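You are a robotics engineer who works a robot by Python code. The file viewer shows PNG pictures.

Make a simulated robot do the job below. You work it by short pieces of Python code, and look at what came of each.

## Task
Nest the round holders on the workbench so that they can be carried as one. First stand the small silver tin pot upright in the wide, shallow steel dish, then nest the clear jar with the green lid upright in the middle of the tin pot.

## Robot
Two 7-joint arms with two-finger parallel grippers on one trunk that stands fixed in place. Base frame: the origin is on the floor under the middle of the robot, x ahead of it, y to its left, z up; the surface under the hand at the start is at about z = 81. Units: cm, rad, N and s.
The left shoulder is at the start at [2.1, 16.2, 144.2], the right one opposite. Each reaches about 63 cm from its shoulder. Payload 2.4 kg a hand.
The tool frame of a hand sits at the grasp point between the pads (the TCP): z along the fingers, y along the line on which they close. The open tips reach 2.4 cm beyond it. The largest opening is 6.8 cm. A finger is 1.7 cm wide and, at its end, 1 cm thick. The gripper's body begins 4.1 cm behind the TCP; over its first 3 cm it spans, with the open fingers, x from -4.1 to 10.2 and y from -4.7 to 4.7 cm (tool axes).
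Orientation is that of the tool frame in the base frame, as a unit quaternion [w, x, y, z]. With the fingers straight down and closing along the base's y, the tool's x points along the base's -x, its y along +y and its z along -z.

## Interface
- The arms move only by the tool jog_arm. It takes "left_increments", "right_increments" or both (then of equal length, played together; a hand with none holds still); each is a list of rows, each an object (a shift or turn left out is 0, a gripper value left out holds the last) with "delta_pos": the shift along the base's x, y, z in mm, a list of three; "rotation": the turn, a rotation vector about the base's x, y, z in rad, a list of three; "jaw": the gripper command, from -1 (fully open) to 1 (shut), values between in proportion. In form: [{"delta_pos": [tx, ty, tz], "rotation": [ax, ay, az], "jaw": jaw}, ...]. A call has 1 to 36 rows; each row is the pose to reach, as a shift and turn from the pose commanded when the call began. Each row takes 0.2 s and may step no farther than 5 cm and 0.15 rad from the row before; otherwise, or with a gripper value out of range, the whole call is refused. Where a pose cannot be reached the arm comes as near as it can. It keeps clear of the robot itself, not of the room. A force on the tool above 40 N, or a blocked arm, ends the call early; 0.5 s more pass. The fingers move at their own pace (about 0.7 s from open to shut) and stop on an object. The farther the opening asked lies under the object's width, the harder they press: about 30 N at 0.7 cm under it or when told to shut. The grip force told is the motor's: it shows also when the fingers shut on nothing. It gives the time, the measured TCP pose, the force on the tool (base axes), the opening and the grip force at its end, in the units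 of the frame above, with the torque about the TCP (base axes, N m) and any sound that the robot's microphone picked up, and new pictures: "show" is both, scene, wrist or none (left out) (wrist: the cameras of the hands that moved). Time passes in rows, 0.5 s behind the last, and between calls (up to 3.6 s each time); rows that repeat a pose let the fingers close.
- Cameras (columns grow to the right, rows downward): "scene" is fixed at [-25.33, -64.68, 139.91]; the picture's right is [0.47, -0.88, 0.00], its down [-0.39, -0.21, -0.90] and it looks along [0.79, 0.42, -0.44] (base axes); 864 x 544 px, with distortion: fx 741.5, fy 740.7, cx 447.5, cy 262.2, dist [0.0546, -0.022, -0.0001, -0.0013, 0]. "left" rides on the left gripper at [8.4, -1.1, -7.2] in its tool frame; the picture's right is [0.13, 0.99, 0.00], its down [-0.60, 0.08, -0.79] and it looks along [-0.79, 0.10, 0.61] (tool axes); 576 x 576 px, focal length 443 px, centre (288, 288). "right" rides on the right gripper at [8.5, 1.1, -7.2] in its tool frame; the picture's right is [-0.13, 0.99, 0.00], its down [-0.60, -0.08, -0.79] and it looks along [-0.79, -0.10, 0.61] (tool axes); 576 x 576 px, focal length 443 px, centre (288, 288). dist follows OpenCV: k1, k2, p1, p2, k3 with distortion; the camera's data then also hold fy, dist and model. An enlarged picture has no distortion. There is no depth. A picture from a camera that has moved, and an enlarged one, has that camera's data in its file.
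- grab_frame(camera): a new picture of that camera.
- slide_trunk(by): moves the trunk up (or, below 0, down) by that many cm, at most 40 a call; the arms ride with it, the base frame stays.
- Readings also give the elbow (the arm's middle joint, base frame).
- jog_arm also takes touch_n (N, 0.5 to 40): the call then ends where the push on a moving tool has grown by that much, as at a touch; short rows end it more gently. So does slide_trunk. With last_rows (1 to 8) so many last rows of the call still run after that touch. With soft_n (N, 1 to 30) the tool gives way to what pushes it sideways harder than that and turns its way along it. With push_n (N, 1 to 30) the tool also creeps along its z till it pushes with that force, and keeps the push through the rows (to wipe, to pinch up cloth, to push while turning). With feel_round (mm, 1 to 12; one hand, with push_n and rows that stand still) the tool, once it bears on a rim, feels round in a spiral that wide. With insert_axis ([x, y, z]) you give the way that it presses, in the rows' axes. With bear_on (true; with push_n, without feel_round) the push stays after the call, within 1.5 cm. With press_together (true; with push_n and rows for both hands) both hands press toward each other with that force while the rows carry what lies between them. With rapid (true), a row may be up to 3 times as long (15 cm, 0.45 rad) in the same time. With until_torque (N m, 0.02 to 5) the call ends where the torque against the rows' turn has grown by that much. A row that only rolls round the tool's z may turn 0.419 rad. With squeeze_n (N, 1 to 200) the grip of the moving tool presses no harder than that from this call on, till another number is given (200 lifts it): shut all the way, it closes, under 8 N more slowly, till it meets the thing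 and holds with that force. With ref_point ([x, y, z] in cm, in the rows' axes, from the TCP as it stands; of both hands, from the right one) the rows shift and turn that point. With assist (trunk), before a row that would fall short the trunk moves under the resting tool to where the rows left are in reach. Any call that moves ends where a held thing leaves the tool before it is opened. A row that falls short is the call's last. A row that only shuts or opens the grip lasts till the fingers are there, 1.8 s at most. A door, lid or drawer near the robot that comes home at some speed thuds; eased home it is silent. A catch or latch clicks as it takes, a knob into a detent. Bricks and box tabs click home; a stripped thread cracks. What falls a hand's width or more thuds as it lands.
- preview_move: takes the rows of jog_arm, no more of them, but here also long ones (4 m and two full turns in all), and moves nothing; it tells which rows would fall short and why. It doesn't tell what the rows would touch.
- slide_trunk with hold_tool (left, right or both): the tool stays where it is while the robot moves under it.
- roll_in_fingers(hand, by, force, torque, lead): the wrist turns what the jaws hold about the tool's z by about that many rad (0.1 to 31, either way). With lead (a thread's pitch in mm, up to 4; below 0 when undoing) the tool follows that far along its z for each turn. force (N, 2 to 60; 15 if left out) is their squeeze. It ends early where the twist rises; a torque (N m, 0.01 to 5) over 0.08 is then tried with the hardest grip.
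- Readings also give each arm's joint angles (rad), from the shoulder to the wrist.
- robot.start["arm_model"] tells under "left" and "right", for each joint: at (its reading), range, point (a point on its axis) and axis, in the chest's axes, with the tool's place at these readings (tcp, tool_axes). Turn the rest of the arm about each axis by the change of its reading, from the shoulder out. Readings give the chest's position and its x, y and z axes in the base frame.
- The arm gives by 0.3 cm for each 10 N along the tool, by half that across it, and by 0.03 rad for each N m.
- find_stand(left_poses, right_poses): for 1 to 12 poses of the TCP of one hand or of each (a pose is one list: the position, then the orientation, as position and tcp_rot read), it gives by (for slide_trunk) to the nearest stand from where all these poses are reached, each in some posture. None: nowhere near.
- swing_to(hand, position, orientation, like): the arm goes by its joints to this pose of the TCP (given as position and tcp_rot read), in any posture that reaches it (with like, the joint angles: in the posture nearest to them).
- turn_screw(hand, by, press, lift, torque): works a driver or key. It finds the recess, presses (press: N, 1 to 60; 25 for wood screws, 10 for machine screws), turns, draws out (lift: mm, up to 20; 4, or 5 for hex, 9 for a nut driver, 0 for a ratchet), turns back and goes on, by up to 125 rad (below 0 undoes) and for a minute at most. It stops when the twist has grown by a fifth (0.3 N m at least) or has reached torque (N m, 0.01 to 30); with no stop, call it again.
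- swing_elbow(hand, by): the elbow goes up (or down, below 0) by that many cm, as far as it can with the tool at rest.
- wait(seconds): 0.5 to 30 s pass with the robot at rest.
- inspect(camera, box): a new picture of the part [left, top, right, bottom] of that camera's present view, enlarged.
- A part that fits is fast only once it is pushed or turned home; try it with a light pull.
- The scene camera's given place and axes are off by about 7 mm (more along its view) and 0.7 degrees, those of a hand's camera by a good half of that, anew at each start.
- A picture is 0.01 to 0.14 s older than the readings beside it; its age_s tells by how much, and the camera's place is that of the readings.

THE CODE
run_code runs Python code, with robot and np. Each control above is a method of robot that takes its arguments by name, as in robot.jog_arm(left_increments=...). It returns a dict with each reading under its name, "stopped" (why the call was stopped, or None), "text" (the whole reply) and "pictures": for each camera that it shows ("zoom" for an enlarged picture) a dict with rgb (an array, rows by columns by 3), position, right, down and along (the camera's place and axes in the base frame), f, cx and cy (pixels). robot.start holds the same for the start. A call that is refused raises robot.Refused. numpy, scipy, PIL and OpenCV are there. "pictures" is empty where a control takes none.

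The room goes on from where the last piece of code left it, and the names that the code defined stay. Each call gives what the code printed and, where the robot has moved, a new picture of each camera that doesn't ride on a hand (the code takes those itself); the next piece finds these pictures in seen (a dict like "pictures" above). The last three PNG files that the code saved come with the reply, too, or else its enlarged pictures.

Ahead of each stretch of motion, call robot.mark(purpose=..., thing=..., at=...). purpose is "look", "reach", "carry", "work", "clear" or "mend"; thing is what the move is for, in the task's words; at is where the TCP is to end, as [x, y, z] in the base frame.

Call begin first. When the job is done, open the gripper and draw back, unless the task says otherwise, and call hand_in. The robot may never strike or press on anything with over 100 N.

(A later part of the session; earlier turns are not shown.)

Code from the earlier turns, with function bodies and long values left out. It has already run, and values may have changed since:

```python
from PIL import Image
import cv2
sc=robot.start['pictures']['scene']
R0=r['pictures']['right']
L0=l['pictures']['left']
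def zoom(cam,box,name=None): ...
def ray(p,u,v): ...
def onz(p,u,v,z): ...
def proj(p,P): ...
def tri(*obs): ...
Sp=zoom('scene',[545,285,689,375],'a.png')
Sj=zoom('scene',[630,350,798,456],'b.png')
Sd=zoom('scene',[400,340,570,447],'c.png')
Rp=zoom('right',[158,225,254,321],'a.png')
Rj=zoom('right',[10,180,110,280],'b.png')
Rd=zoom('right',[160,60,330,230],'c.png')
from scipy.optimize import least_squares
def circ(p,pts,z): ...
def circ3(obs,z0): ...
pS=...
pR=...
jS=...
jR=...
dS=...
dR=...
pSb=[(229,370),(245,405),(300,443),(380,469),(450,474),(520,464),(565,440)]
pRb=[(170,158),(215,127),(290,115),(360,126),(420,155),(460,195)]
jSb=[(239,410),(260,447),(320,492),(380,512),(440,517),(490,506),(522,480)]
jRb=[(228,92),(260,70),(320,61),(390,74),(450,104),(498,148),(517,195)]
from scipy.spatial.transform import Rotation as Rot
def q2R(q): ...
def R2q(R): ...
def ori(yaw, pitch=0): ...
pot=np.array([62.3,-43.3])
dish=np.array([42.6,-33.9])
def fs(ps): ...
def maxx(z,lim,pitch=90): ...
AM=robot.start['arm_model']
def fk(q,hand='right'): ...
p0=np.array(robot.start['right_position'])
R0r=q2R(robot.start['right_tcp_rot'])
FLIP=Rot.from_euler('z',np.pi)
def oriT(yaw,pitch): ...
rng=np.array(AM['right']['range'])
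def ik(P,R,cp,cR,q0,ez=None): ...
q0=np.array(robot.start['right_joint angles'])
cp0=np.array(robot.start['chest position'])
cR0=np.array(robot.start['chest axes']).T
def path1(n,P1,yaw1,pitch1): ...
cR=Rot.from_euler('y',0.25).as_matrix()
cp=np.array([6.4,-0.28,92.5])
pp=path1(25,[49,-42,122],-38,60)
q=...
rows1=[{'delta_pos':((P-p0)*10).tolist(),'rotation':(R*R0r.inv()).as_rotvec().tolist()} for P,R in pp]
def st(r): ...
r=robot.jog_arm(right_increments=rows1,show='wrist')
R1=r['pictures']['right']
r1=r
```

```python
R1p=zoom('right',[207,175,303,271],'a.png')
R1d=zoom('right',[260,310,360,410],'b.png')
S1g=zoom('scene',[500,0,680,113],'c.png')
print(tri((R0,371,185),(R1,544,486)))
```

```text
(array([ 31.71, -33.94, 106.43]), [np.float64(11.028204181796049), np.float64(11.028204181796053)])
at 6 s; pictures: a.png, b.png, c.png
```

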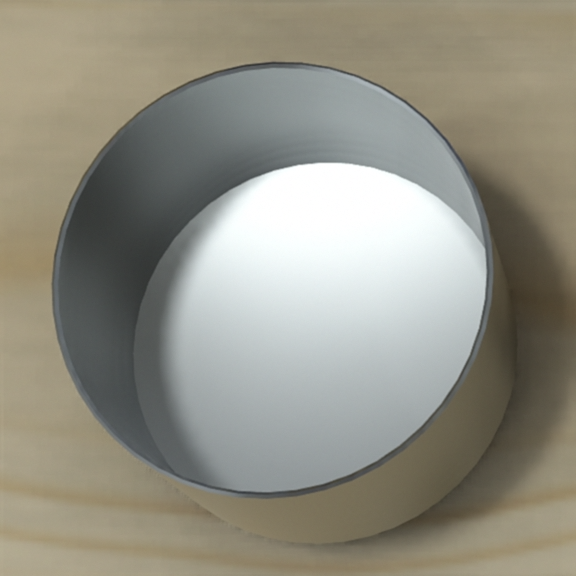

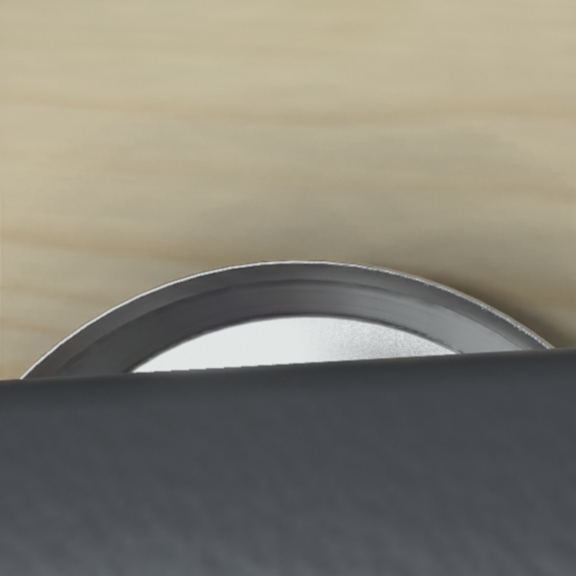

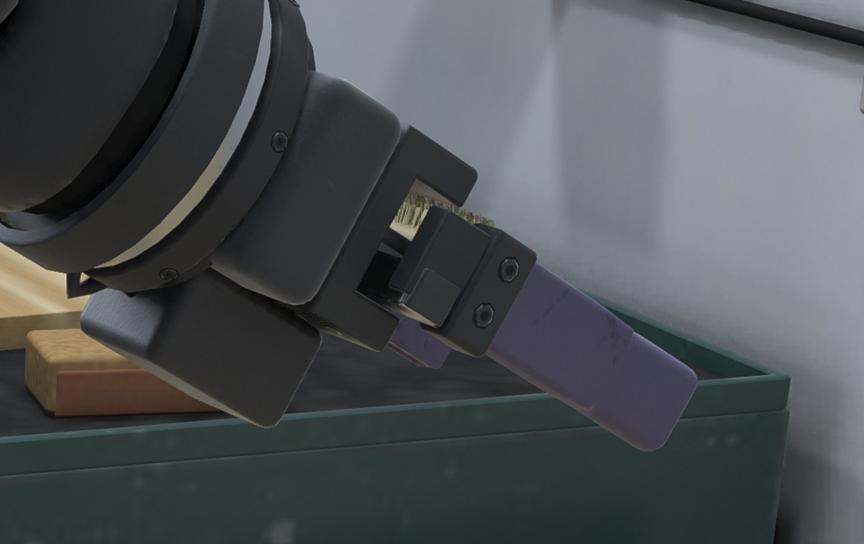

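```python
pR1=[(52,285),(72,190),(130,118),(210,73),(285,62),(370,82),(440,132),(480,195),(494,275),(475,365),(420,440),(350,482),(265,498),(170,478),(100,425),(65,360)]
print(circ3([(Rp,pR),(R1p,pR1)],87))
dR1=[(22,378),(100,315),(190,275),(300,261),(400,274),(480,302),(550,346)]
print(circ3([(Rd,dR),(R1d,dR1)],85))
print('bin',onz(R1,241,155,81.3),onz(R1,354,153,81.3))
robot.mark(purpose='reach',thing='small silver tin pot',at=[49,-42,122])
r=robot.slide_trunk(by=-26,hold_tool='right'); st(r)
L2=robot.grab_frame(camera='left')['pictures']['left']; Image.fromarray(L2['rgb']).save('l.png')
```

```text
(array([ 62.66, -43.56,  86.2 ,   4.11]), 0.059)
(array([ 41.92, -33.64,  84.76,   7.49]), 0.038)
bin [ 71.63 -48.36  81.3 ] [ 62.06 -58.43  81.3 ]
stopped None
clock 10.6
right_position [48.76, -41.9, 122.18]
right_tcp_rot [0.161, 0.821, -0.284, 0.469]
right_wrist_force [0.6, -0.3, -0.5]
right_torque [0.01, 0.01, 0.03]
right_opening 6.78
right_gripper_force 0.1
right_joint angles [1.587, 1.0, -0.908, 1.337, 0.6, -1.424, -2.403]
right_elbow [18.27, -35.31, 118.79]
left_position [22.6, -1.49, 83.78]
left_wrist_force [-0.3, 0.2, -0.1]
left_elbow [7.6, 14.12, 94.36]
chest position [2.13, -0.17, 118.14]
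chest axes [[0.9976, 0.0002, -0.0695], [0.0, 1.0, 0.0023], [0.0695, -0.0023, 0.9976]]
trunk travel left (down, up) [-39.5, 45.5]
at 11 s; pictures: scene, l.png
```

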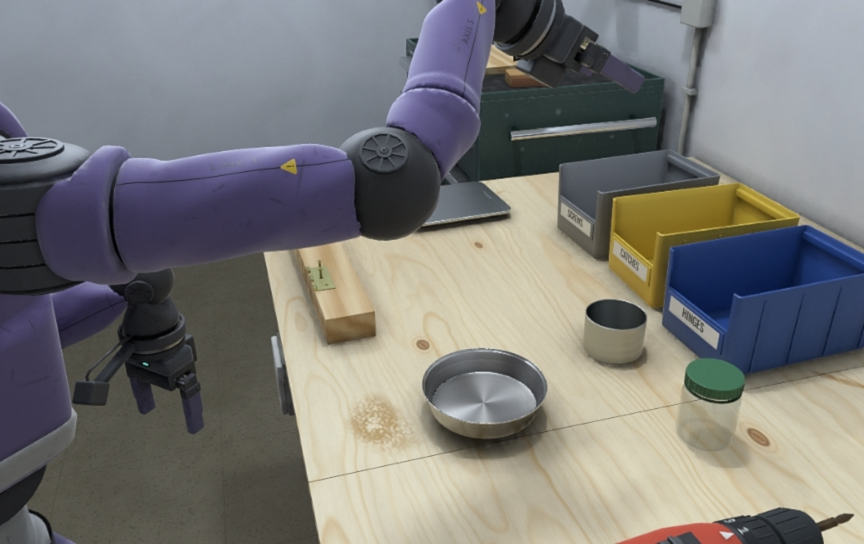

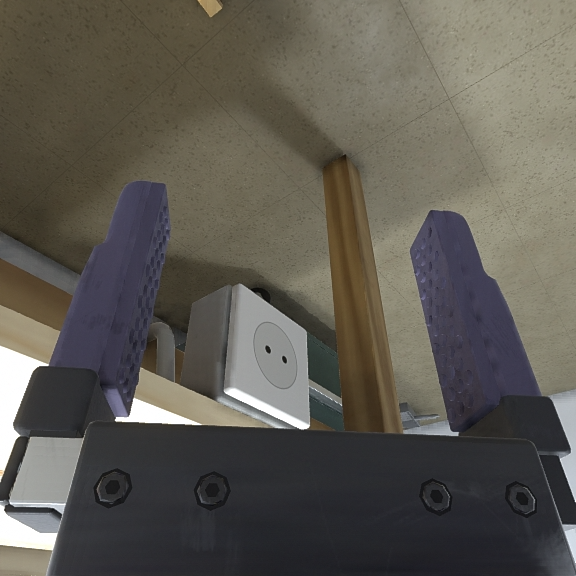

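```python
robot.mark(purpose='reach',thing='small silver tin pot',at=[48.8,-41.9,96.2])
r=robot.slide_trunk(by=-26); st(r); r2=r
R2=robot.grab_frame(camera='right')['pictures']['right']; Image.fromarray(R2['rgb']).save('r.png')
print(r['left_joint angles'],r['left_tcp_rot'])
```

```text
stopped None
clock 14.3
right_position [48.68, -41.86, 96.32]
right_tcp_rot [0.161, 0.82, -0.284, 0.47]
right_wrist_force [0.3, 0.3, 1.1]
right_torque [-0.03, -0.02, -0.04]
right_opening 6.78
right_gripper_force 0.0
right_joint angles [1.581, 1.114, -0.66, 1.595, 0.607, -1.567, -2.409]
right_elbow [20.33, -37.05, 90.92]
left_position [22.63, -1.48, 57.77]
left_wrist_force [0.2, 0.1, 0.0]
left_elbow [8.1, 14.52, 67.51]
chest position [6.43, -0.26, 92.07]
chest axes [[0.9691, 0.0006, -0.2467], [0.0, 1.0, 0.0023], [0.2467, -0.0023, 0.9691]]
trunk travel left (down, up) [-13.5, 71.5]
[0.19, 0.009, -0.86, 2.044, -0.04, -2.002, 0.843] [-0.003, 0.0, 1.0, 0.003]
at 14 s; pictures: scene, r.png
```

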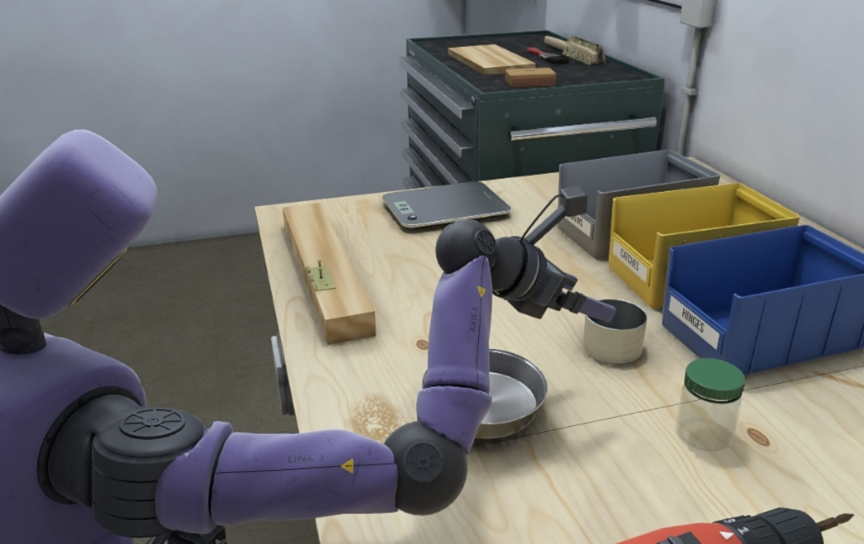

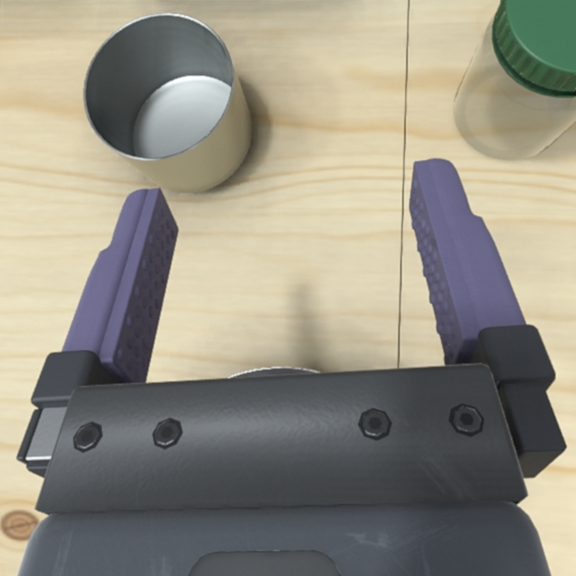

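```python
R2p=zoom('right',[70,5,262,197],'a.png')
R2j=zoom('right',[406,0,576,170],'b.png')
S2g=zoom('scene',[500,250,660,351],'c.png')
print(tri((R0,371,185),(R2,19,524)))
```

```text
(array([ 51.27, -19.74,  80.6 ]), [np.float64(0.03145663276995767), np.float64(0.03145663276996232)])
at 14 s; pictures: a.png, b.png, c.png
```

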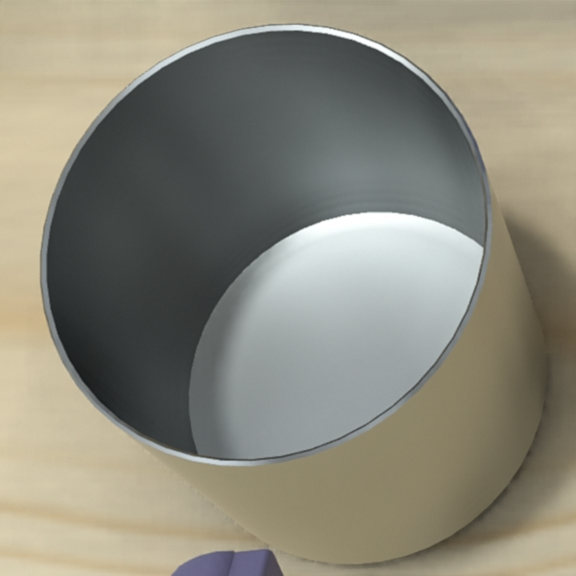

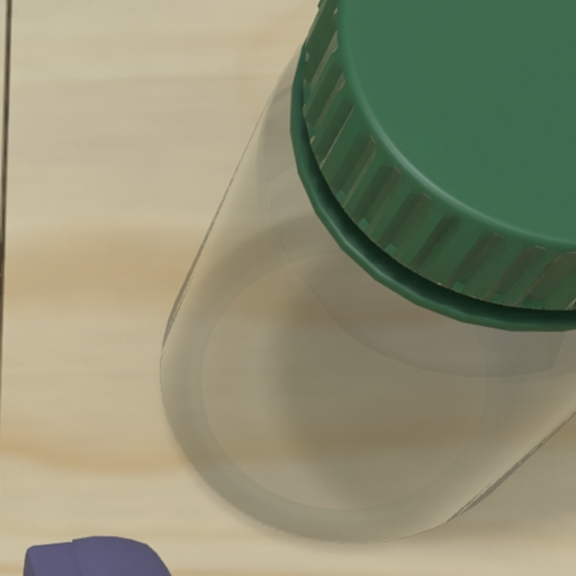

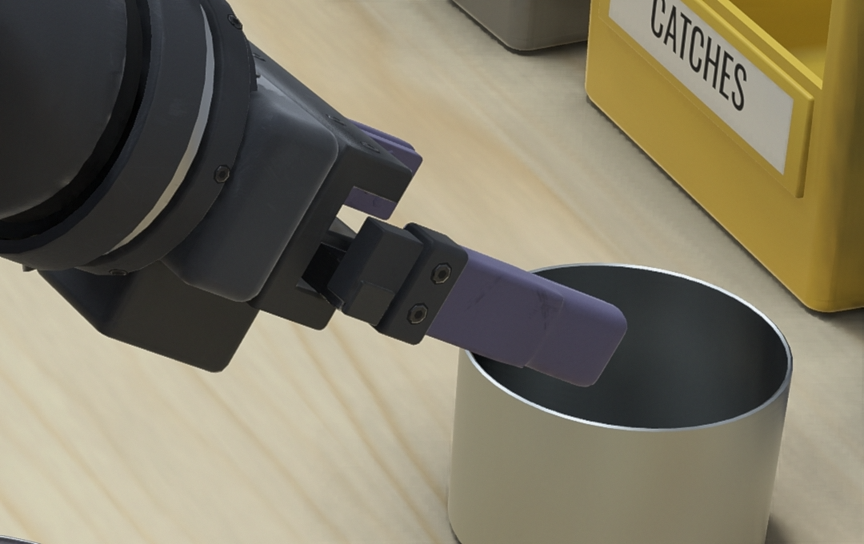

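```python
FL=zoom('right',[105,165,201,261],'a.png')
FR=zoom('right',[385,140,481,236],'b.png')
def toolpose(r): return np.array(r['right_position']),q2R(r['right_tcp_rot'])
P,R=toolpose(r2)
for nm,p,s in (('L',FL,-1),('R',FR,1)):
    print(nm,proj(p,P+R.apply([[0.85,s*3.39,2.4],[-0.85,s*3.39,2.4],[0.85,s*4.39,2.4]])))
for rr,p in ((robot.start,R0),(r1,R1),(r2,R2)):
    P,R=toolpose(rr); print(R.inv().apply(p['position']-P),np.round(R.inv().apply([p['right'],p['down'],p['along']]),4).tolist())
```

```text
L [[334.41 182.21]
 [451.96 439.09]
 [125.99 202.98]]
R [[164.05 181.79]
 [130.51 468.06]
 [402.06 158.08]]
[ 8.38  0.97 -7.11] [[-0.1302, 0.9915, -0.0015], [-0.6031, -0.0804, -0.7936], [-0.787, -0.1024, 0.6084]]
[ 8.41  1.1  -6.92] [[-0.1293, 0.9916, 0.0003], [-0.6045, -0.0786, -0.7927], [-0.786, -0.1026, 0.6095]]
[ 8.46  1.12 -7.03] [[-0.1256, 0.9921, 0.0021], [-0.604, -0.0748, -0.7935], [-0.787, -0.101, 0.6085]]
at 14 s; pictures: a.png, b.png
```

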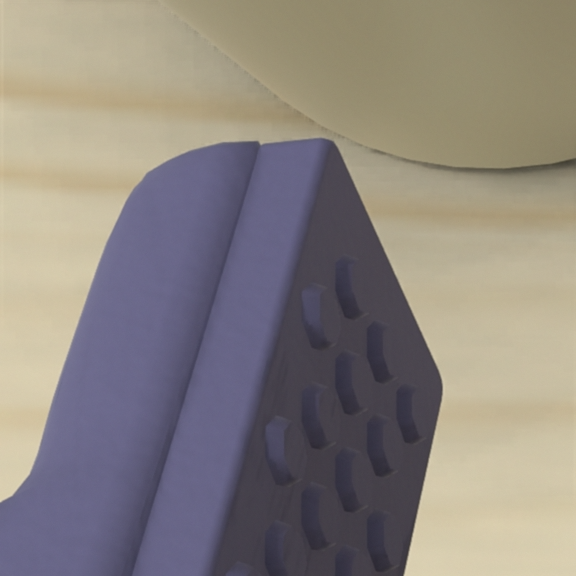

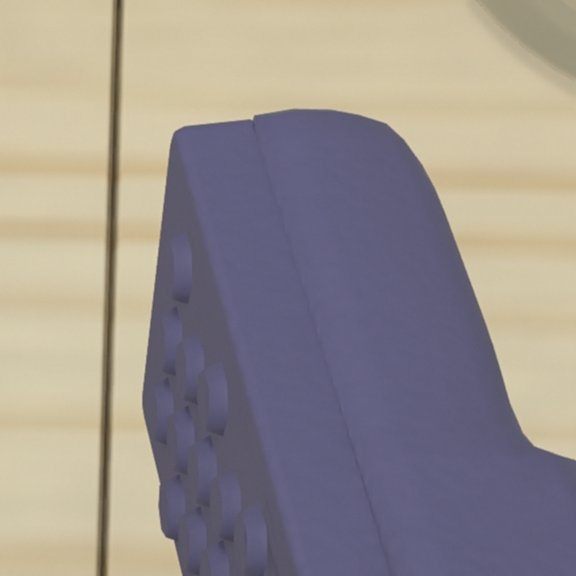

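```python
pR2=[(41,272),(62,180),(120,95),(200,42),(295,24),(380,43),(440,92),(480,160),(492,230),(472,320),(410,398),(330,447),(240,466),(160,449),(95,405),(55,340)]
pR2b=[(240,521),(290,553),(350,564),(420,552),(480,515),(528,452),(547,385)]
pR1b=[(200,503),(260,536),(320,543),(390,527),(450,488),(500,425),(516,370)]
jR2=[(342,10),(352,65),(385,135),(440,194),(500,229),(570,248)]
jR2b=[(160,365),(168,420),(205,482),(270,527),(350,543),(410,536),(450,520)]
def corr(p,e):
    B=np.array([p['right'],p['down'],p['along']],float).T
    B2=B@Rot.from_rotvec(e[3:6]).as_matrix()
    q=dict(p); q['position']=np.array(p['position'])+B@e[:3]; q['right'],q['down'],q['along']=B2.T; return q
def cres(p,pts,c,z,rad):
    out=[]
    for u,v in pts:
        X=onz(p,u,v,z); d=X[:2]-c; n=np.linalg.norm(d); a=np.arctan2(d[1],d[0])
        C=np.array([[c[0]+rad*np.cos(a+k),c[1]+rad*np.sin(a+k),z] for k in (0,0.01)])
        uv=proj(p,C); t=uv[1]-uv[0]; t/=np.linalg.norm(t)
        dd=np.array([u,v])-uv[0]
        out.append((t[0]*dd[1]-t[1]*dd[0])/p['f']*np.linalg.norm(C[0]-p['position']))
    return np.array(out)
names=['px','py','pz','pr','jx','jy','jz','jr','jbr','dx','dy','dz','dr','tz','k1x','k1y','k3x','k3y']
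x0=[62.6,-43.5,86.5,4.05,50,-58,89,3.1,3.25,42,-33.7,84.7,7.5,81,51,-19.8,52,-64]
circs=[(Sp,pS,'S','p'),(Rp,pR,0,'p'),(R1p,pR1,1,'p'),(R2p,pR2,2,'p'),(Sp,pSb,'S','pb'),(Rp,pRb,0,'pb'),(R1p,pR1b,1,'pb'),(R2p,pR2b,2,'pb'),
 (Sj,jS,'S','j'),(Rj,jR,0,'j'),(R2j,jR2,2,'j'),(Sj,jSb,'S','jb'),(Rj,jRb,0,'jb'),(R2j,jR2b,2,'jb'),(Sd,dS,'S','d'),(Rd,dR,0,'d'),(R1d,dR1,1,'d')]
ptsobs=[(Sd,427,320,'S','dc'),(Rd,291,265,0,'dc'),(sc,422.5,344.5,'S','k1'),(R0,371,185,0,'k1'),(R2,19,524,2,'k1'),(Sj,657,442,'S','k3'),(Rj,200,255,0,'k3')]
def BA(nv):
    def cam(x,p,v):
        if v=='S': return corr(p,x[0:6])
        return corr(p,x[6:12]+x[12+len(names)+6*v:12+len(names)+6*v+6])
    def f(x):
        g=dict(zip(names,x[12:])); o=[x[0:3]/0.7,x[3:6]/0.012,x[6:9]/0.35,x[9:12]/0.007]
        for v in range(nv):
            e=x[12+len(names)+6*v:12+len(names)+6*v+6]; o+=[e[:3]/0.07,e[3:]/0.002]
        G={'p':(g['px'],g['py'],g['pz'],g['pr']),'pb':(g['px'],g['py'],g['tz']+0.15,g['pr']-0.03),'j':(g['jx'],g['jy'],g['jz'],g['jr']),'jb':(g['jx'],g['jy'],g['tz']+0.2,g['jbr']),'d':(g['dx'],g['dy'],g['dz'],g['dr'])}
        for p,pts,v,k in circs:
            a=G[k]; o.append(cres(cam(x,p,v),pts,np.array(a[:2]),a[2],a[3])/(0.12 if k.endswith('b') else 0.05))
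        Q={'dc':(g['dx'],g['dy'],g['tz']+0.2),'k1':(g['k1x'],g['k1y'],g['tz']),'k3':(g['k3x'],g['k3y'],g['tz'])}
        for p,u,w,v,k in ptsobs:
            c=cam(x,p,v); o.append((proj(c,np.array(Q[k]))[0]-[u,w])/c['f']*np.linalg.norm(np.array(Q[k])-c['position'])/0.12)
        P,R=toolpose(r2)
        for p,s,uv in ((FL,-1,[(331,137),(444,388)]),(FR,1,[(175,127),(142,405)])):
            o.append(((proj(cam(x,p,2),P+R.apply([[0.85,s*3.45,2.4],[-0.85,s*3.45,2.4]]))-uv)/p['f']*13/0.15).ravel())
        return np.concatenate(o)
    s=least_squares(f,np.r_[np.zeros(12),x0,np.zeros(6*nv)])
    sd=np.sqrt(np.diag(np.linalg.inv(s.jac.T@s.jac)))
    print('rms',np.sqrt(np.mean(s.fun**2)),'scene',s.x[:3],np.degrees(s.x[3:6]),'hand',s.x[6:9],np.degrees(s.x[9:12]))
    print({n:(round(float(a),2),round(float(b),2)) for n,a,b in zip(names,s.x[12:],sd[12:])})
    return s.x[:6],s.x[6:12],dict(zip(names,s.x[12:]))
eS,eH,g=BA(3)
print(circ(corr(R2p,eH),pR2,g['pz']))
```

```text
rms 0.6901903120997726 scene [-0.19  0.76  1.74] [-0.85 -0.12 -0.13] hand [ 0.11  0.29 -0.17] [ 0.16 -0.19 -0.26]
{'px': (62.41, 0.12), 'py': (-43.42, 0.08), 'pz': (86.61, 0.19), 'pr': (4.08, 0.02), 'jx': (49.79, 0.11), 'jy': (-58.07, 0.09), 'jz': (89.76, 0.19), 'jr': (3.06, 0.01), 'jbr': (3.16, 0.04), 'dx': (41.75, 0.1), 'dy': (-33.67, 0.07), 'dz': (85.14, 0.19), 'dr': (7.48, 0.02), 'tz': (81.31, 0.2), 'k1x': (50.8, 0.15), 'k1y': (-19.95, 0.11), 'k3x': (52.1, 0.17), 'k3y': (-63.67, 0.13)}
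(array([ 62.36, -43.43,   4.07]), 0.026)
at 14 s; pictures: none, as the robot has not moved
```

```python
from scipy.interpolate import PchipInterpolator
from scipy.spatial.transform import Slerp
def mkrows(r,way,Rt=None,n=10,jaw=None,ease=0.7,rot_end=1.0):
    P,R=toolpose(r); W=np.array([P,*way],float)
    s=np.r_[0,np.cumsum(np.linalg.norm(np.diff(W,axis=0),axis=1))]; s/=s[-1]
    f=PchipInterpolator(s,W); rv=np.zeros(3) if Rt is None else (Rt*R.inv()).as_rotvec()
    rows=[]
    for i in range(1,n+1):
        t=i/n; t=(1-ease)*t+ease*(3*t*t-2*t**3)
        row={'delta_pos':((f(t)-P)*10).tolist(),'rotation':(rv*min(1,t/rot_end)).tolist()}
        if jaw is not None:
            j=jaw(t) if callable(jaw) else jaw
            if j is not None: row['jaw']=float(j)
        rows.append(row)
    return rows
def hy(yaw):
    a=np.radians(yaw); return np.array([np.cos(a),np.sin(a),0]),np.array([np.sin(a),-np.cos(a),0])
h,yv=hy(-41); RG=oriT(-41,60)
G=np.array([62.4,-43.42,86.65])+3.73*yv-0.45*h
pre=G-1.5*h+[0,0,3.6]
rows=mkrows(r,[pre],RG,n=9,jaw=0.1)
print(G,pre,robot.preview_move(right_increments=rows+mkrows(r,[G],RG,n=1))['text'])
robot.mark(purpose='reach',thing='small silver tin pot',at=G.tolist())
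r=robot.jog_arm(right_increments=rows,show='wrist'); st(r); r3=r
R3=r['pictures']['right']; Image.fromarray(R3['rgb']).save('r.png')
S3g=zoom('scene',[500,240,700,366],'c.png')
```

```text
[ 59.61 -45.94  86.65] [ 58.48 -44.96  90.25] every row is in reach
stopped None
clock 16.5
right_position [58.57, -44.9, 89.93]
right_tcp_rot [0.176, 0.813, -0.3, 0.468]
right_wrist_force [-0.2, 0.0, 0.3]
right_torque [0.02, -0.03, 0.01]
right_opening 3.11
right_gripper_force 0.1
right_joint angles [1.681, 0.756, -0.778, 0.836, 0.386, -1.115, -2.51]
right_elbow [26.3, -31.26, 91.08]
left_position [22.62, -1.56, 57.63]
left_wrist_force [0.2, 0.9, 0.3]
left_elbow [8.1, 14.52, 67.51]
chest position [6.47, -0.21, 92.14]
chest axes [[0.9689, 0.0005, -0.2474], [0.0, 1.0, 0.0022], [0.2474, -0.0021, 0.9689]]
trunk travel left (down, up) [-13.5, 71.5]
* right joints allow a turn about the tool's z of [6.283, -0.524]
at 16 s; pictures: scene, r.png, c.png
```

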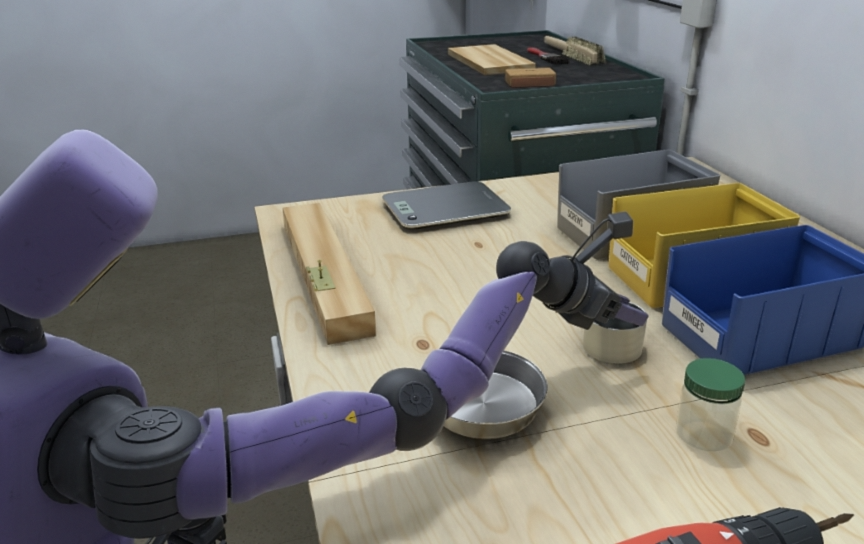

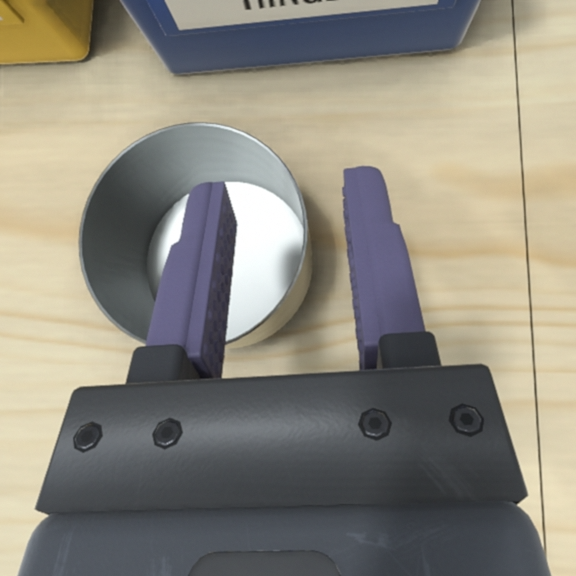

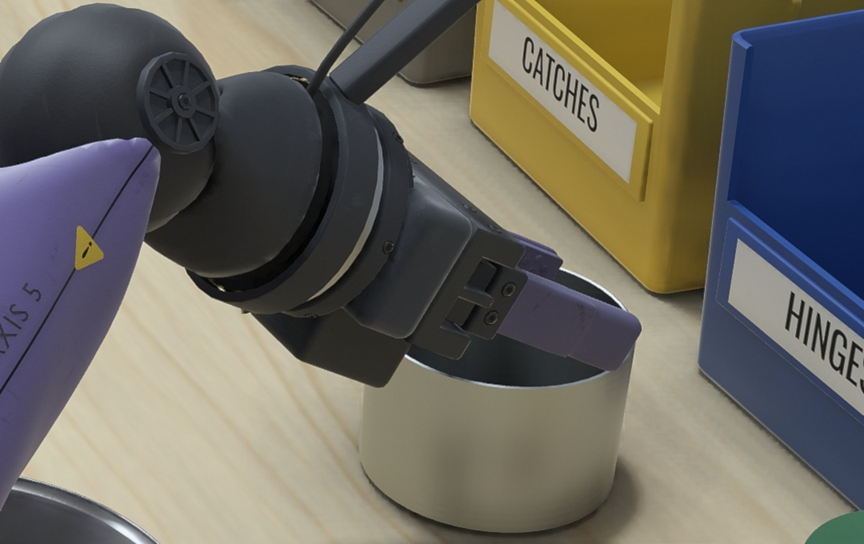

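```python
def overlay(p,circles,name,pts=()):
    im=np.ascontiguousarray(p['rgb']).copy()
    for (x,y,z,rad) in circles:
        a=np.linspace(0,2*np.pi,48,endpoint=False)
        for u,v in proj(p,np.c_[x+rad*np.cos(a),y+rad*np.sin(a),np.full_like(a,z)]):
            cv2.circle(im,(int(round(u)),int(round(v))),1,(255,0,0),-1)
    for X in pts:
        u,v=proj(p,np.array(X))[0]; cv2.circle(im,(int(round(u)),int(round(v))),3,(0,255,0),-1)
    Image.fromarray(im).save(name)
R3p=zoom('right',[70,110,326,366])
P,R=toolpose(r)
tips=lambda r:toolpose(r)[0]+toolpose(r)[1].apply([[a*0.85,s*r['right_opening']/2,2.4] for a in (1,-1) for s in (1,-1)])
overlay(corr(R3p,eH),[(g['px'],g['py'],g['pz'],g['pr'])],'a.png',tips(r))
overlay(corr(S3g,eS),[(g['px'],g['py'],g['pz'],g['pr'])],'b.png',tips(r))
```

```text
at 16 s; pictures: a.png, b.png
```

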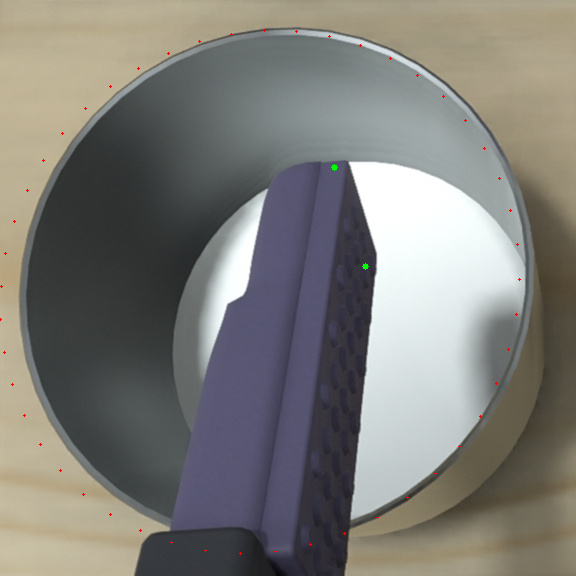

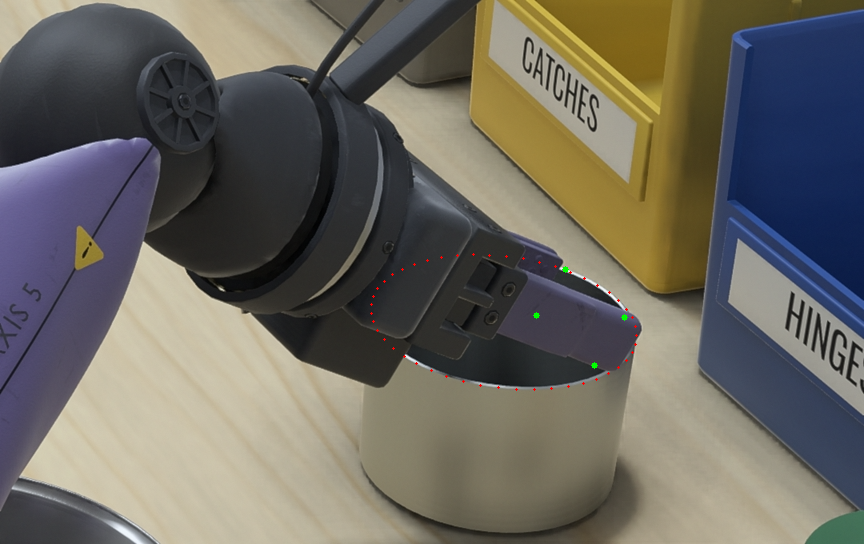

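```python
pR3=[(20,300),(36,205),(85,122),(160,60),(230,34),(295,28),(380,46),(450,90),(505,160),(534,260),(520,360),(475,440),(410,499),(370,518),(150,516),(90,468),(42,395)]
circs.append((R3p,pR3,3,'p'))
eS,eH,g=BA(4)
for z in (86.2,86.4,86.6): print(circ(corr(R3p,eH),pR3,z))
print(R.inv().apply(R3['position']-P))
def fkw(r):
    cR=np.array(r['chest axes']).T; p,Rm,_=fk(r['right_joint angles']); return cR@p+r['chest position']
for rr in (robot.start,r1,r2,r3): print(fkw(rr)-rr['right_position'])
overlay(corr(R3p,eH),[(g['px'],g['py'],g['pz'],g['pr'])],'a.png',tips(r))
```

```text
rms 0.7025773106249764 scene [-0.23  0.8   1.58] [-0.85 -0.08 -0.09] hand [ 0.02  0.3  -0.24] [ 0.18 -0.1  -0.2 ]
{'px': (62.45, 0.11), 'py': (-43.49, 0.07), 'pz': (86.53, 0.18), 'pr': (4.09, 0.01), 'jx': (49.77, 0.11), 'jy': (-58.16, 0.08), 'jz': (89.7, 0.18), 'jr': (3.06, 0.01), 'jbr': (3.16, 0.04), 'dx': (41.73, 0.1), 'dy': (-33.71, 0.06), 'dz': (85.09, 0.18), 'dr': (7.49, 0.02), 'tz': (81.22, 0.19), 'k1x': (50.85, 0.15), 'k1y': (-19.94, 0.1), 'k3x': (52.09, 0.16), 'k3y': (-63.77, 0.12)}
(array([ 62.53, -43.6 ,   4.16]), 0.032)
(array([ 62.44, -43.61,   4.1 ]), 0.031)
(array([ 62.36, -43.62,   4.05]), 0.031)
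[ 8.55  1.33 -7.05]
[-0.41  0.22  0.09]
[-0.17  0.33  0.2 ]
[-0.36  0.25  0.13]
[-0.37  0.28  0.57]
at 16 s; pictures: a.png
```

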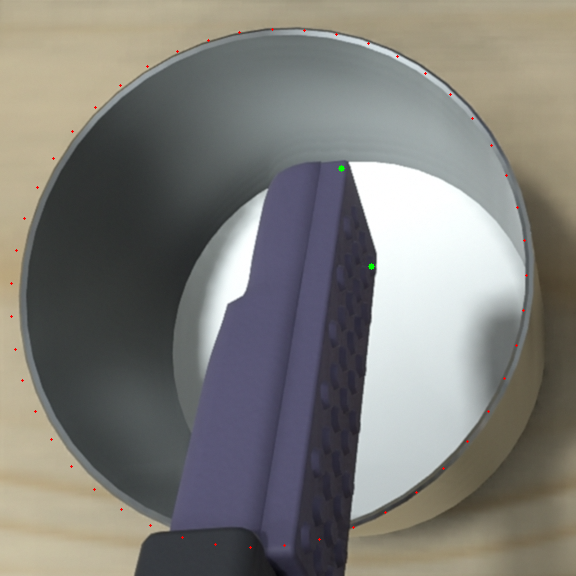

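```python
G=np.array([62.44,-43.55,86.5])+3.73*yv-0.45*h
rows=mkrows(r,[G-0.4*h+[0,0,1.9],G],RG,n=7)
robot.mark(purpose='reach',thing='small silver tin pot',at=G.tolist())
r=robot.jog_arm(right_increments=rows,touch_n=6); st(r)
if r['stopped'] is None and np.linalg.norm(G-r['right_position'])<0.5:
    r=robot.jog_arm(right_increments=[{'jaw':0.55},{'jaw':1},{'jaw':1}],squeeze_n=25); st(r)
r4=r
R4=robot.grab_frame(camera='right')['pictures']['right']; Image.fromarray(R4['rgb']).save('r.png')
S4g=zoom('scene',[520,260,700,373],'c.png')
```

```text
stopped None
clock 19.4
right_position [59.67, -46.17, 86.61]
right_tcp_rot [0.175, 0.811, -0.304, 0.469]
right_wrist_force [0.2, 0.2, -0.2]
right_torque [0.01, 0.04, -0.01]
right_opening 3.11
right_gripper_force 0.1
right_joint angles [1.66, 0.7, -0.782, 0.649, 0.37, -0.951, -2.515]
right_elbow [27.46, -30.21, 90.67]
left_position [22.62, -1.56, 57.62]
left_wrist_force [0.6, 0.3, -0.4]
left_elbow [8.1, 14.52, 67.51]
chest position [6.46, -0.22, 92.14]
chest axes [[0.9689, 0.0006, -0.2473], [0.0, 1.0, 0.0022], [0.2473, -0.0022, 0.9689]]
trunk travel left (down, up) [-13.5, 71.5]
* right joints allow a turn about the tool's z of [6.109, -0.524]
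stopped None
clock 20.7
right_position [59.62, -46.13, 86.61]
right_tcp_rot [0.174, 0.81, -0.305, 0.47]
right_wrist_force [0.9, -0.4, 1.1]
right_torque [-0.01, 0.02, -0.01]
right_opening 0.73
right_gripper_force 24.3
right_joint angles [1.653, 0.707, -0.78, 0.667, 0.37, -0.955, -2.506]
right_elbow [27.45, -30.53, 90.61]
left_position [22.62, -1.55, 57.62]
left_wrist_force [0.7, 0.0, 0.6]
left_elbow [8.1, 14.52, 67.51]
chest position [6.46, -0.21, 92.14]
chest axes [[0.9689, 0.0005, -0.2473], [0.0, 1.0, 0.0021], [0.2473, -0.0021, 0.9689]]
trunk travel left (down, up) [-13.5, 71.5]
* left_mean force [-0.26, 0.19, 0.01]
* right_mean force [0.07, 0.08, -0.09]
* right joints allow a turn about the tool's z of [6.109, -0.524]
at 21 s; pictures: scene, r.png, c.png
```

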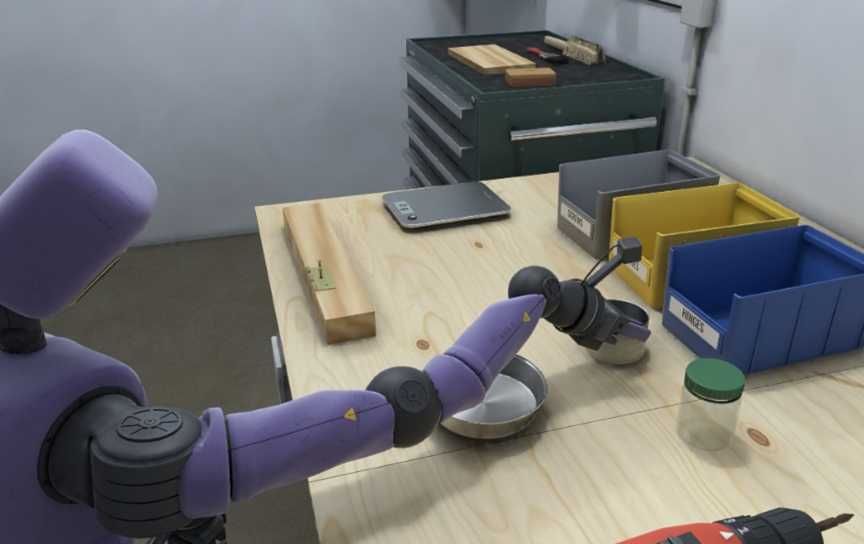

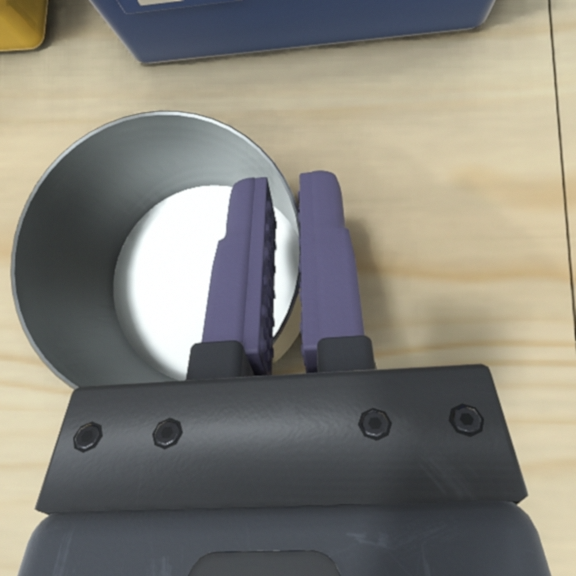

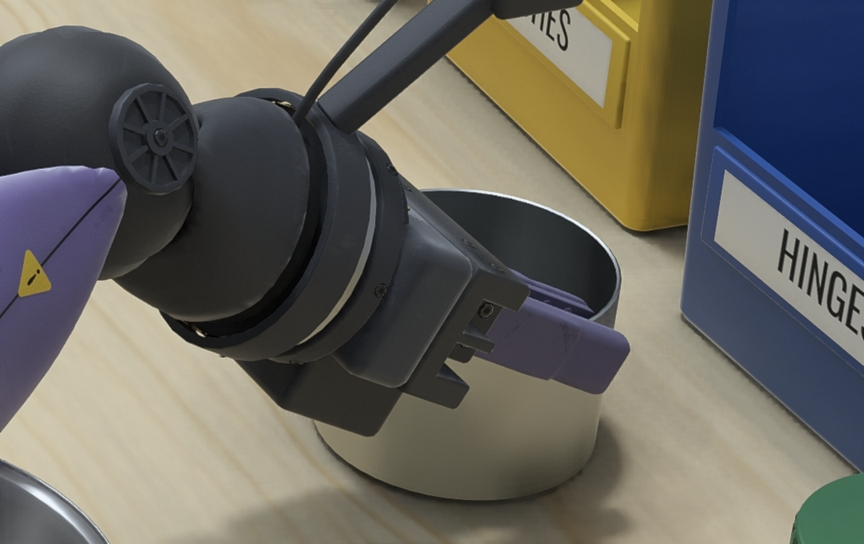

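```python
def sim(r,rows,every=2):
    P,R=toolpose(r); q=np.array(r['right_joint angles']); cp=np.array(r['chest position']); cR=np.array(r['chest axes']).T
    off=fkw(r)-P
    for i,row in enumerate(rows):
        X=P+np.array(row['delta_pos'])/10
        q,e,el=ik(X+off,Rot.from_rotvec(row['rotation'])*R,cp,cR,q)
        if i%every==every-1 or i==len(rows)-1: print(X,q,e,el)
P4,Rr4=toolpose(r4)
offp=P4-np.array([62.44,-43.55,P4[2]])
D=np.array([g['dx'],g['dy'],P4[2]])+offp
way=[P4+[-1.0,0.6,2.2],P4+[-5,2.6,5.2],(P4+D)/2+[0,0,6.2],D+[1.5,-0.7,5.8],D+[0,0,3.5],D+[0,0,0.2]]
rows=mkrows(r,way,None,n=24); sim(r,rows); print(robot.preview_move(right_increments=rows)['text'])
sim(r2,mkrows(r2,[pre],RG,n=9),9)
```

```text
[ 59.22 -45.88  87.72] [ 1.66  0.73 -0.78  0.73  0.38 -1.01 -2.51] 0.0 [ 27.21 -30.65  90.61]
[ 58.33 -45.37  89.19] [ 1.65  0.77 -0.77  0.86  0.39 -1.1  -2.49] 0.0 [ 26.49 -31.55  90.54]
[ 56.59 -44.48  90.78] [ 1.62  0.85 -0.75  1.06  0.41 -1.23 -2.45] 0.0 [ 25.2  -32.95  90.24]
[ 54.21 -43.34  91.94] [ 1.57  0.94 -0.73  1.28  0.45 -1.36 -2.4 ] 0.0 [ 23.53 -34.46  89.89]
[ 51.34 -42.11  92.63] [ 1.52  1.04 -0.7   1.51  0.5  -1.48 -2.33] 0.0 [ 21.52 -35.96  89.67]
[ 48.26 -40.75  92.81] [ 1.45  1.15 -0.67  1.72  0.56 -1.58 -2.24] 0.0 [ 19.29 -37.3   89.68]
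[ 45.   -39.2   92.74] [ 1.39  1.26 -0.64  1.93  0.63 -1.66 -2.14] 0.0 [ 16.91 -38.44  90.09]
[ 42.07 -37.78  92.59] [ 1.35  1.36 -0.61  2.1   0.7  -1.71 -2.04] 0.0 [ 14.74 -39.22  90.82]
[ 39.96 -36.78  92.17] [ 1.32  1.45 -0.6   2.23  0.76 -1.73 -1.95] 0.0 [ 12.99 -39.67  91.56]
[ 38.91 -36.29  89.87] [ 1.25  1.54 -0.66  2.32  0.75 -1.66 -1.82] 0.0 [ 11.1  -39.98  92.3 ]
[ 38.91 -36.29  88.04] [ 1.2   1.58 -0.7   2.34  0.7  -1.6  -1.75] 0.0 [ 10.52 -40.05  92.48]
[ 38.91 -36.29  86.81] [ 1.17  1.59 -0.74  2.36  0.67 -1.57 -1.71] 0.0 [ 10.26 -40.07  92.54]
every row is in reach
[ 58.48 -44.96  90.25] [ 1.68  0.76 -0.78  0.83  0.39 -1.12 -2.5 ] 0.0 [ 26.79 -31.24  91.03]
at 21 s; pictures: scene
```

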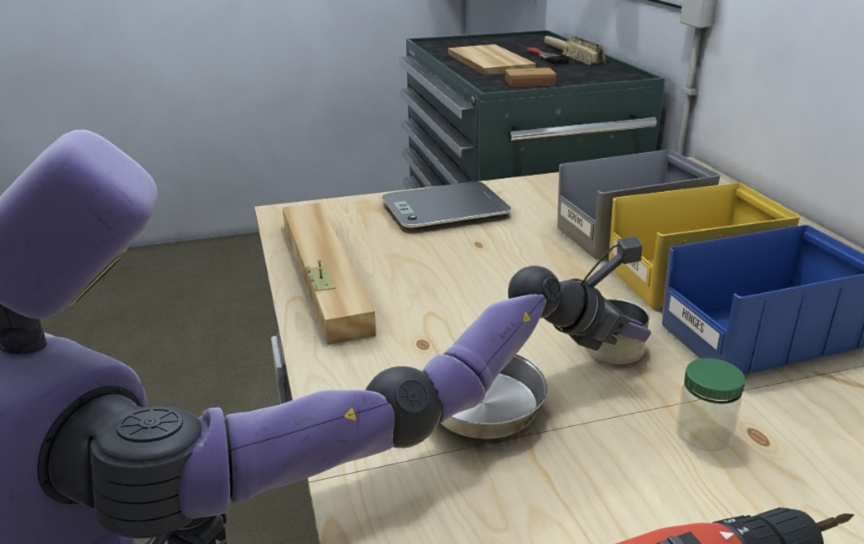

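```python
way=[P4+[-1.0,0.6,2.3],P4+[-5,2.6,5.6],(P4+D)/2+[0,0,6.6],D+[2.0,-0.9,5.8],D+[0,0,3.0]]
rows=mkrows(r,way,None,n=20)
robot.mark(purpose='carry',thing='small silver tin pot',at=(D+[0,0,0.2]).tolist())
r=robot.jog_arm(right_increments=rows,show='wrist'); st(r); r5=r
R5=r['pictures']['right']; Image.fromarray(R5['rgb']).save('r.png')
S5g=zoom('scene',[350,290,610,454],'c.png')
```

```text
stopped None
clock 25.8
right_position [39.1, -36.28, 89.55]
right_tcp_rot [0.175, 0.809, -0.306, 0.47]
right_wrist_force [0.8, 0.2, -0.5]
right_torque [-0.02, 0.02, -0.01]
right_opening 0.69
right_gripper_force 23.2
right_joint angles [1.187, 1.536, -0.618, 2.316, 0.724, -1.642, -1.813]
right_elbow [10.99, -40.05, 91.99]
left_position [22.62, -1.56, 57.62]
left_wrist_force [0.5, 0.4, 0.0]
left_elbow [8.12, 14.3, 67.54]
chest position [6.42, -0.27, 92.17]
chest axes [[0.9692, 0.0006, -0.2461], [0.0, 1.0, 0.0023], [0.2461, -0.0022, 0.9692]]
trunk travel left (down, up) [-13.5, 71.5]
* right joints allow a turn about the tool's z of [5.585, -1.047]
at 26 s; pictures: scene, r.png, c.png
```

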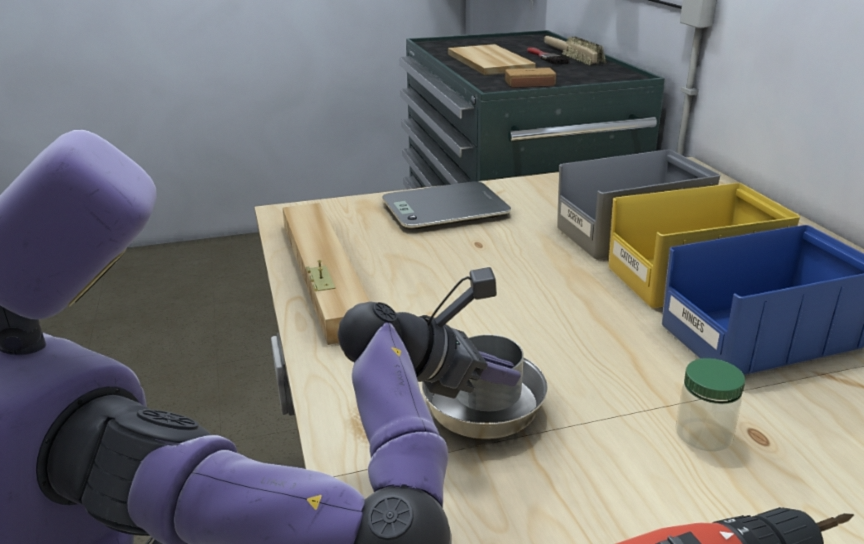

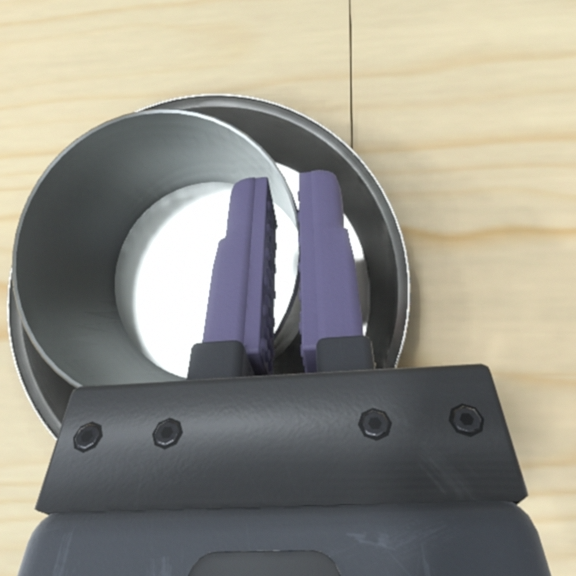

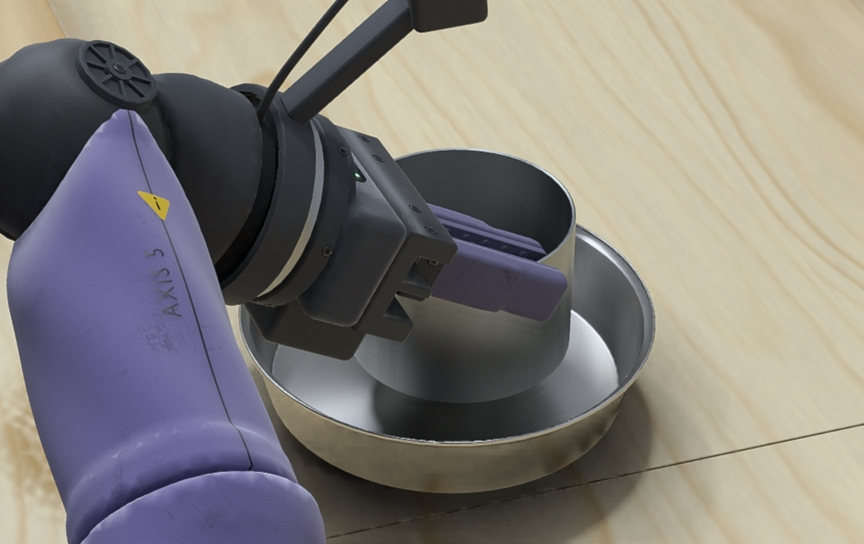

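```python
c5=corr(R5,eH)
dR5=[(8,310),(20,375),(55,435),(140,108),(185,97),(220,94),(280,106),(330,133),(375,178),(402,235),(411,295),(405,340),(396,366)]
pR5=[(12,265),(28,197),(70,146),(120,117),(165,110),(220,120),(265,151),(25,325),(65,380)]
print(circ(c5,dR5,g['dz']),circ(c5,pR5,89.4))
overlay(c5,[(g['dx'],g['dy'],g['dz'],g['dr']),(g['dx'],g['dy'],89.4,g['pr'])],'a.png')
```

```text
(array([ 41.9 , -33.73,   7.55]), 0.037) (array([ 42.11, -34.06,   4.11]), 0.02)
at 26 s; pictures: a.png
```

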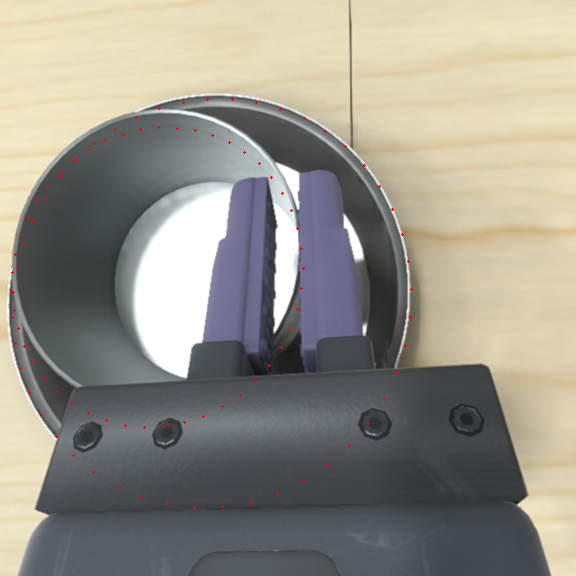

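```python
zs=[4,9,14,18,21.5,24,26,27.5,29,30.5,32,33.5]
rows=[{'delta_pos':[-2.3*min(1,z/14),3.3*min(1,z/14),-z]} for z in zs]
robot.mark(purpose='carry',thing='small silver tin pot',at=[38.87,-35.95,86.7])
r=robot.jog_arm(right_increments=rows,touch_n=3,show='wrist'); st(r); r6=r
R6=r['pictures']['right']; Image.fromarray(R6['rgb']).save('r.png')
S6g=zoom('scene',[390,320,590,446],'c.png')
```

```text
stopped stopped in row 5 (right hand): the force on the tool changed by as much as was asked; the commanded pose now lies on the row's line, as far along as the tool got
clock 27.3
right_position [38.91, -35.79, 88.17]
right_tcp_rot [0.173, 0.81, -0.305, 0.469]
right_wrist_force [0.3, -1.2, 1.3]
right_torque [0.05, -0.02, -0.01]
right_opening 0.69
right_gripper_force 23.0
right_joint angles [1.145, 1.557, -0.648, 2.351, 0.691, -1.618, -1.749]
right_elbow [10.68, -39.92, 92.05]
left_position [22.63, -1.56, 57.62]
left_wrist_force [-0.6, 0.9, 1.1]
left_elbow [8.58, 14.41, 67.71]
chest position [6.42, -0.26, 92.17]
chest axes [[0.9693, 0.0006, -0.2461], [0.0, 1.0, 0.0022], [0.2461, -0.0021, 0.9693]]
trunk travel left (down, up) [-13.4, 71.5]
* right joints allow a turn about the tool's z of [4.712, -1.222]
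* stopped in row 5 (right hand) the force on the tool changed by as much as was asked; the commanded pose now lies on the row's line, as far along as the tool got
at 27 s; pictures: scene, r.png, c.png
```

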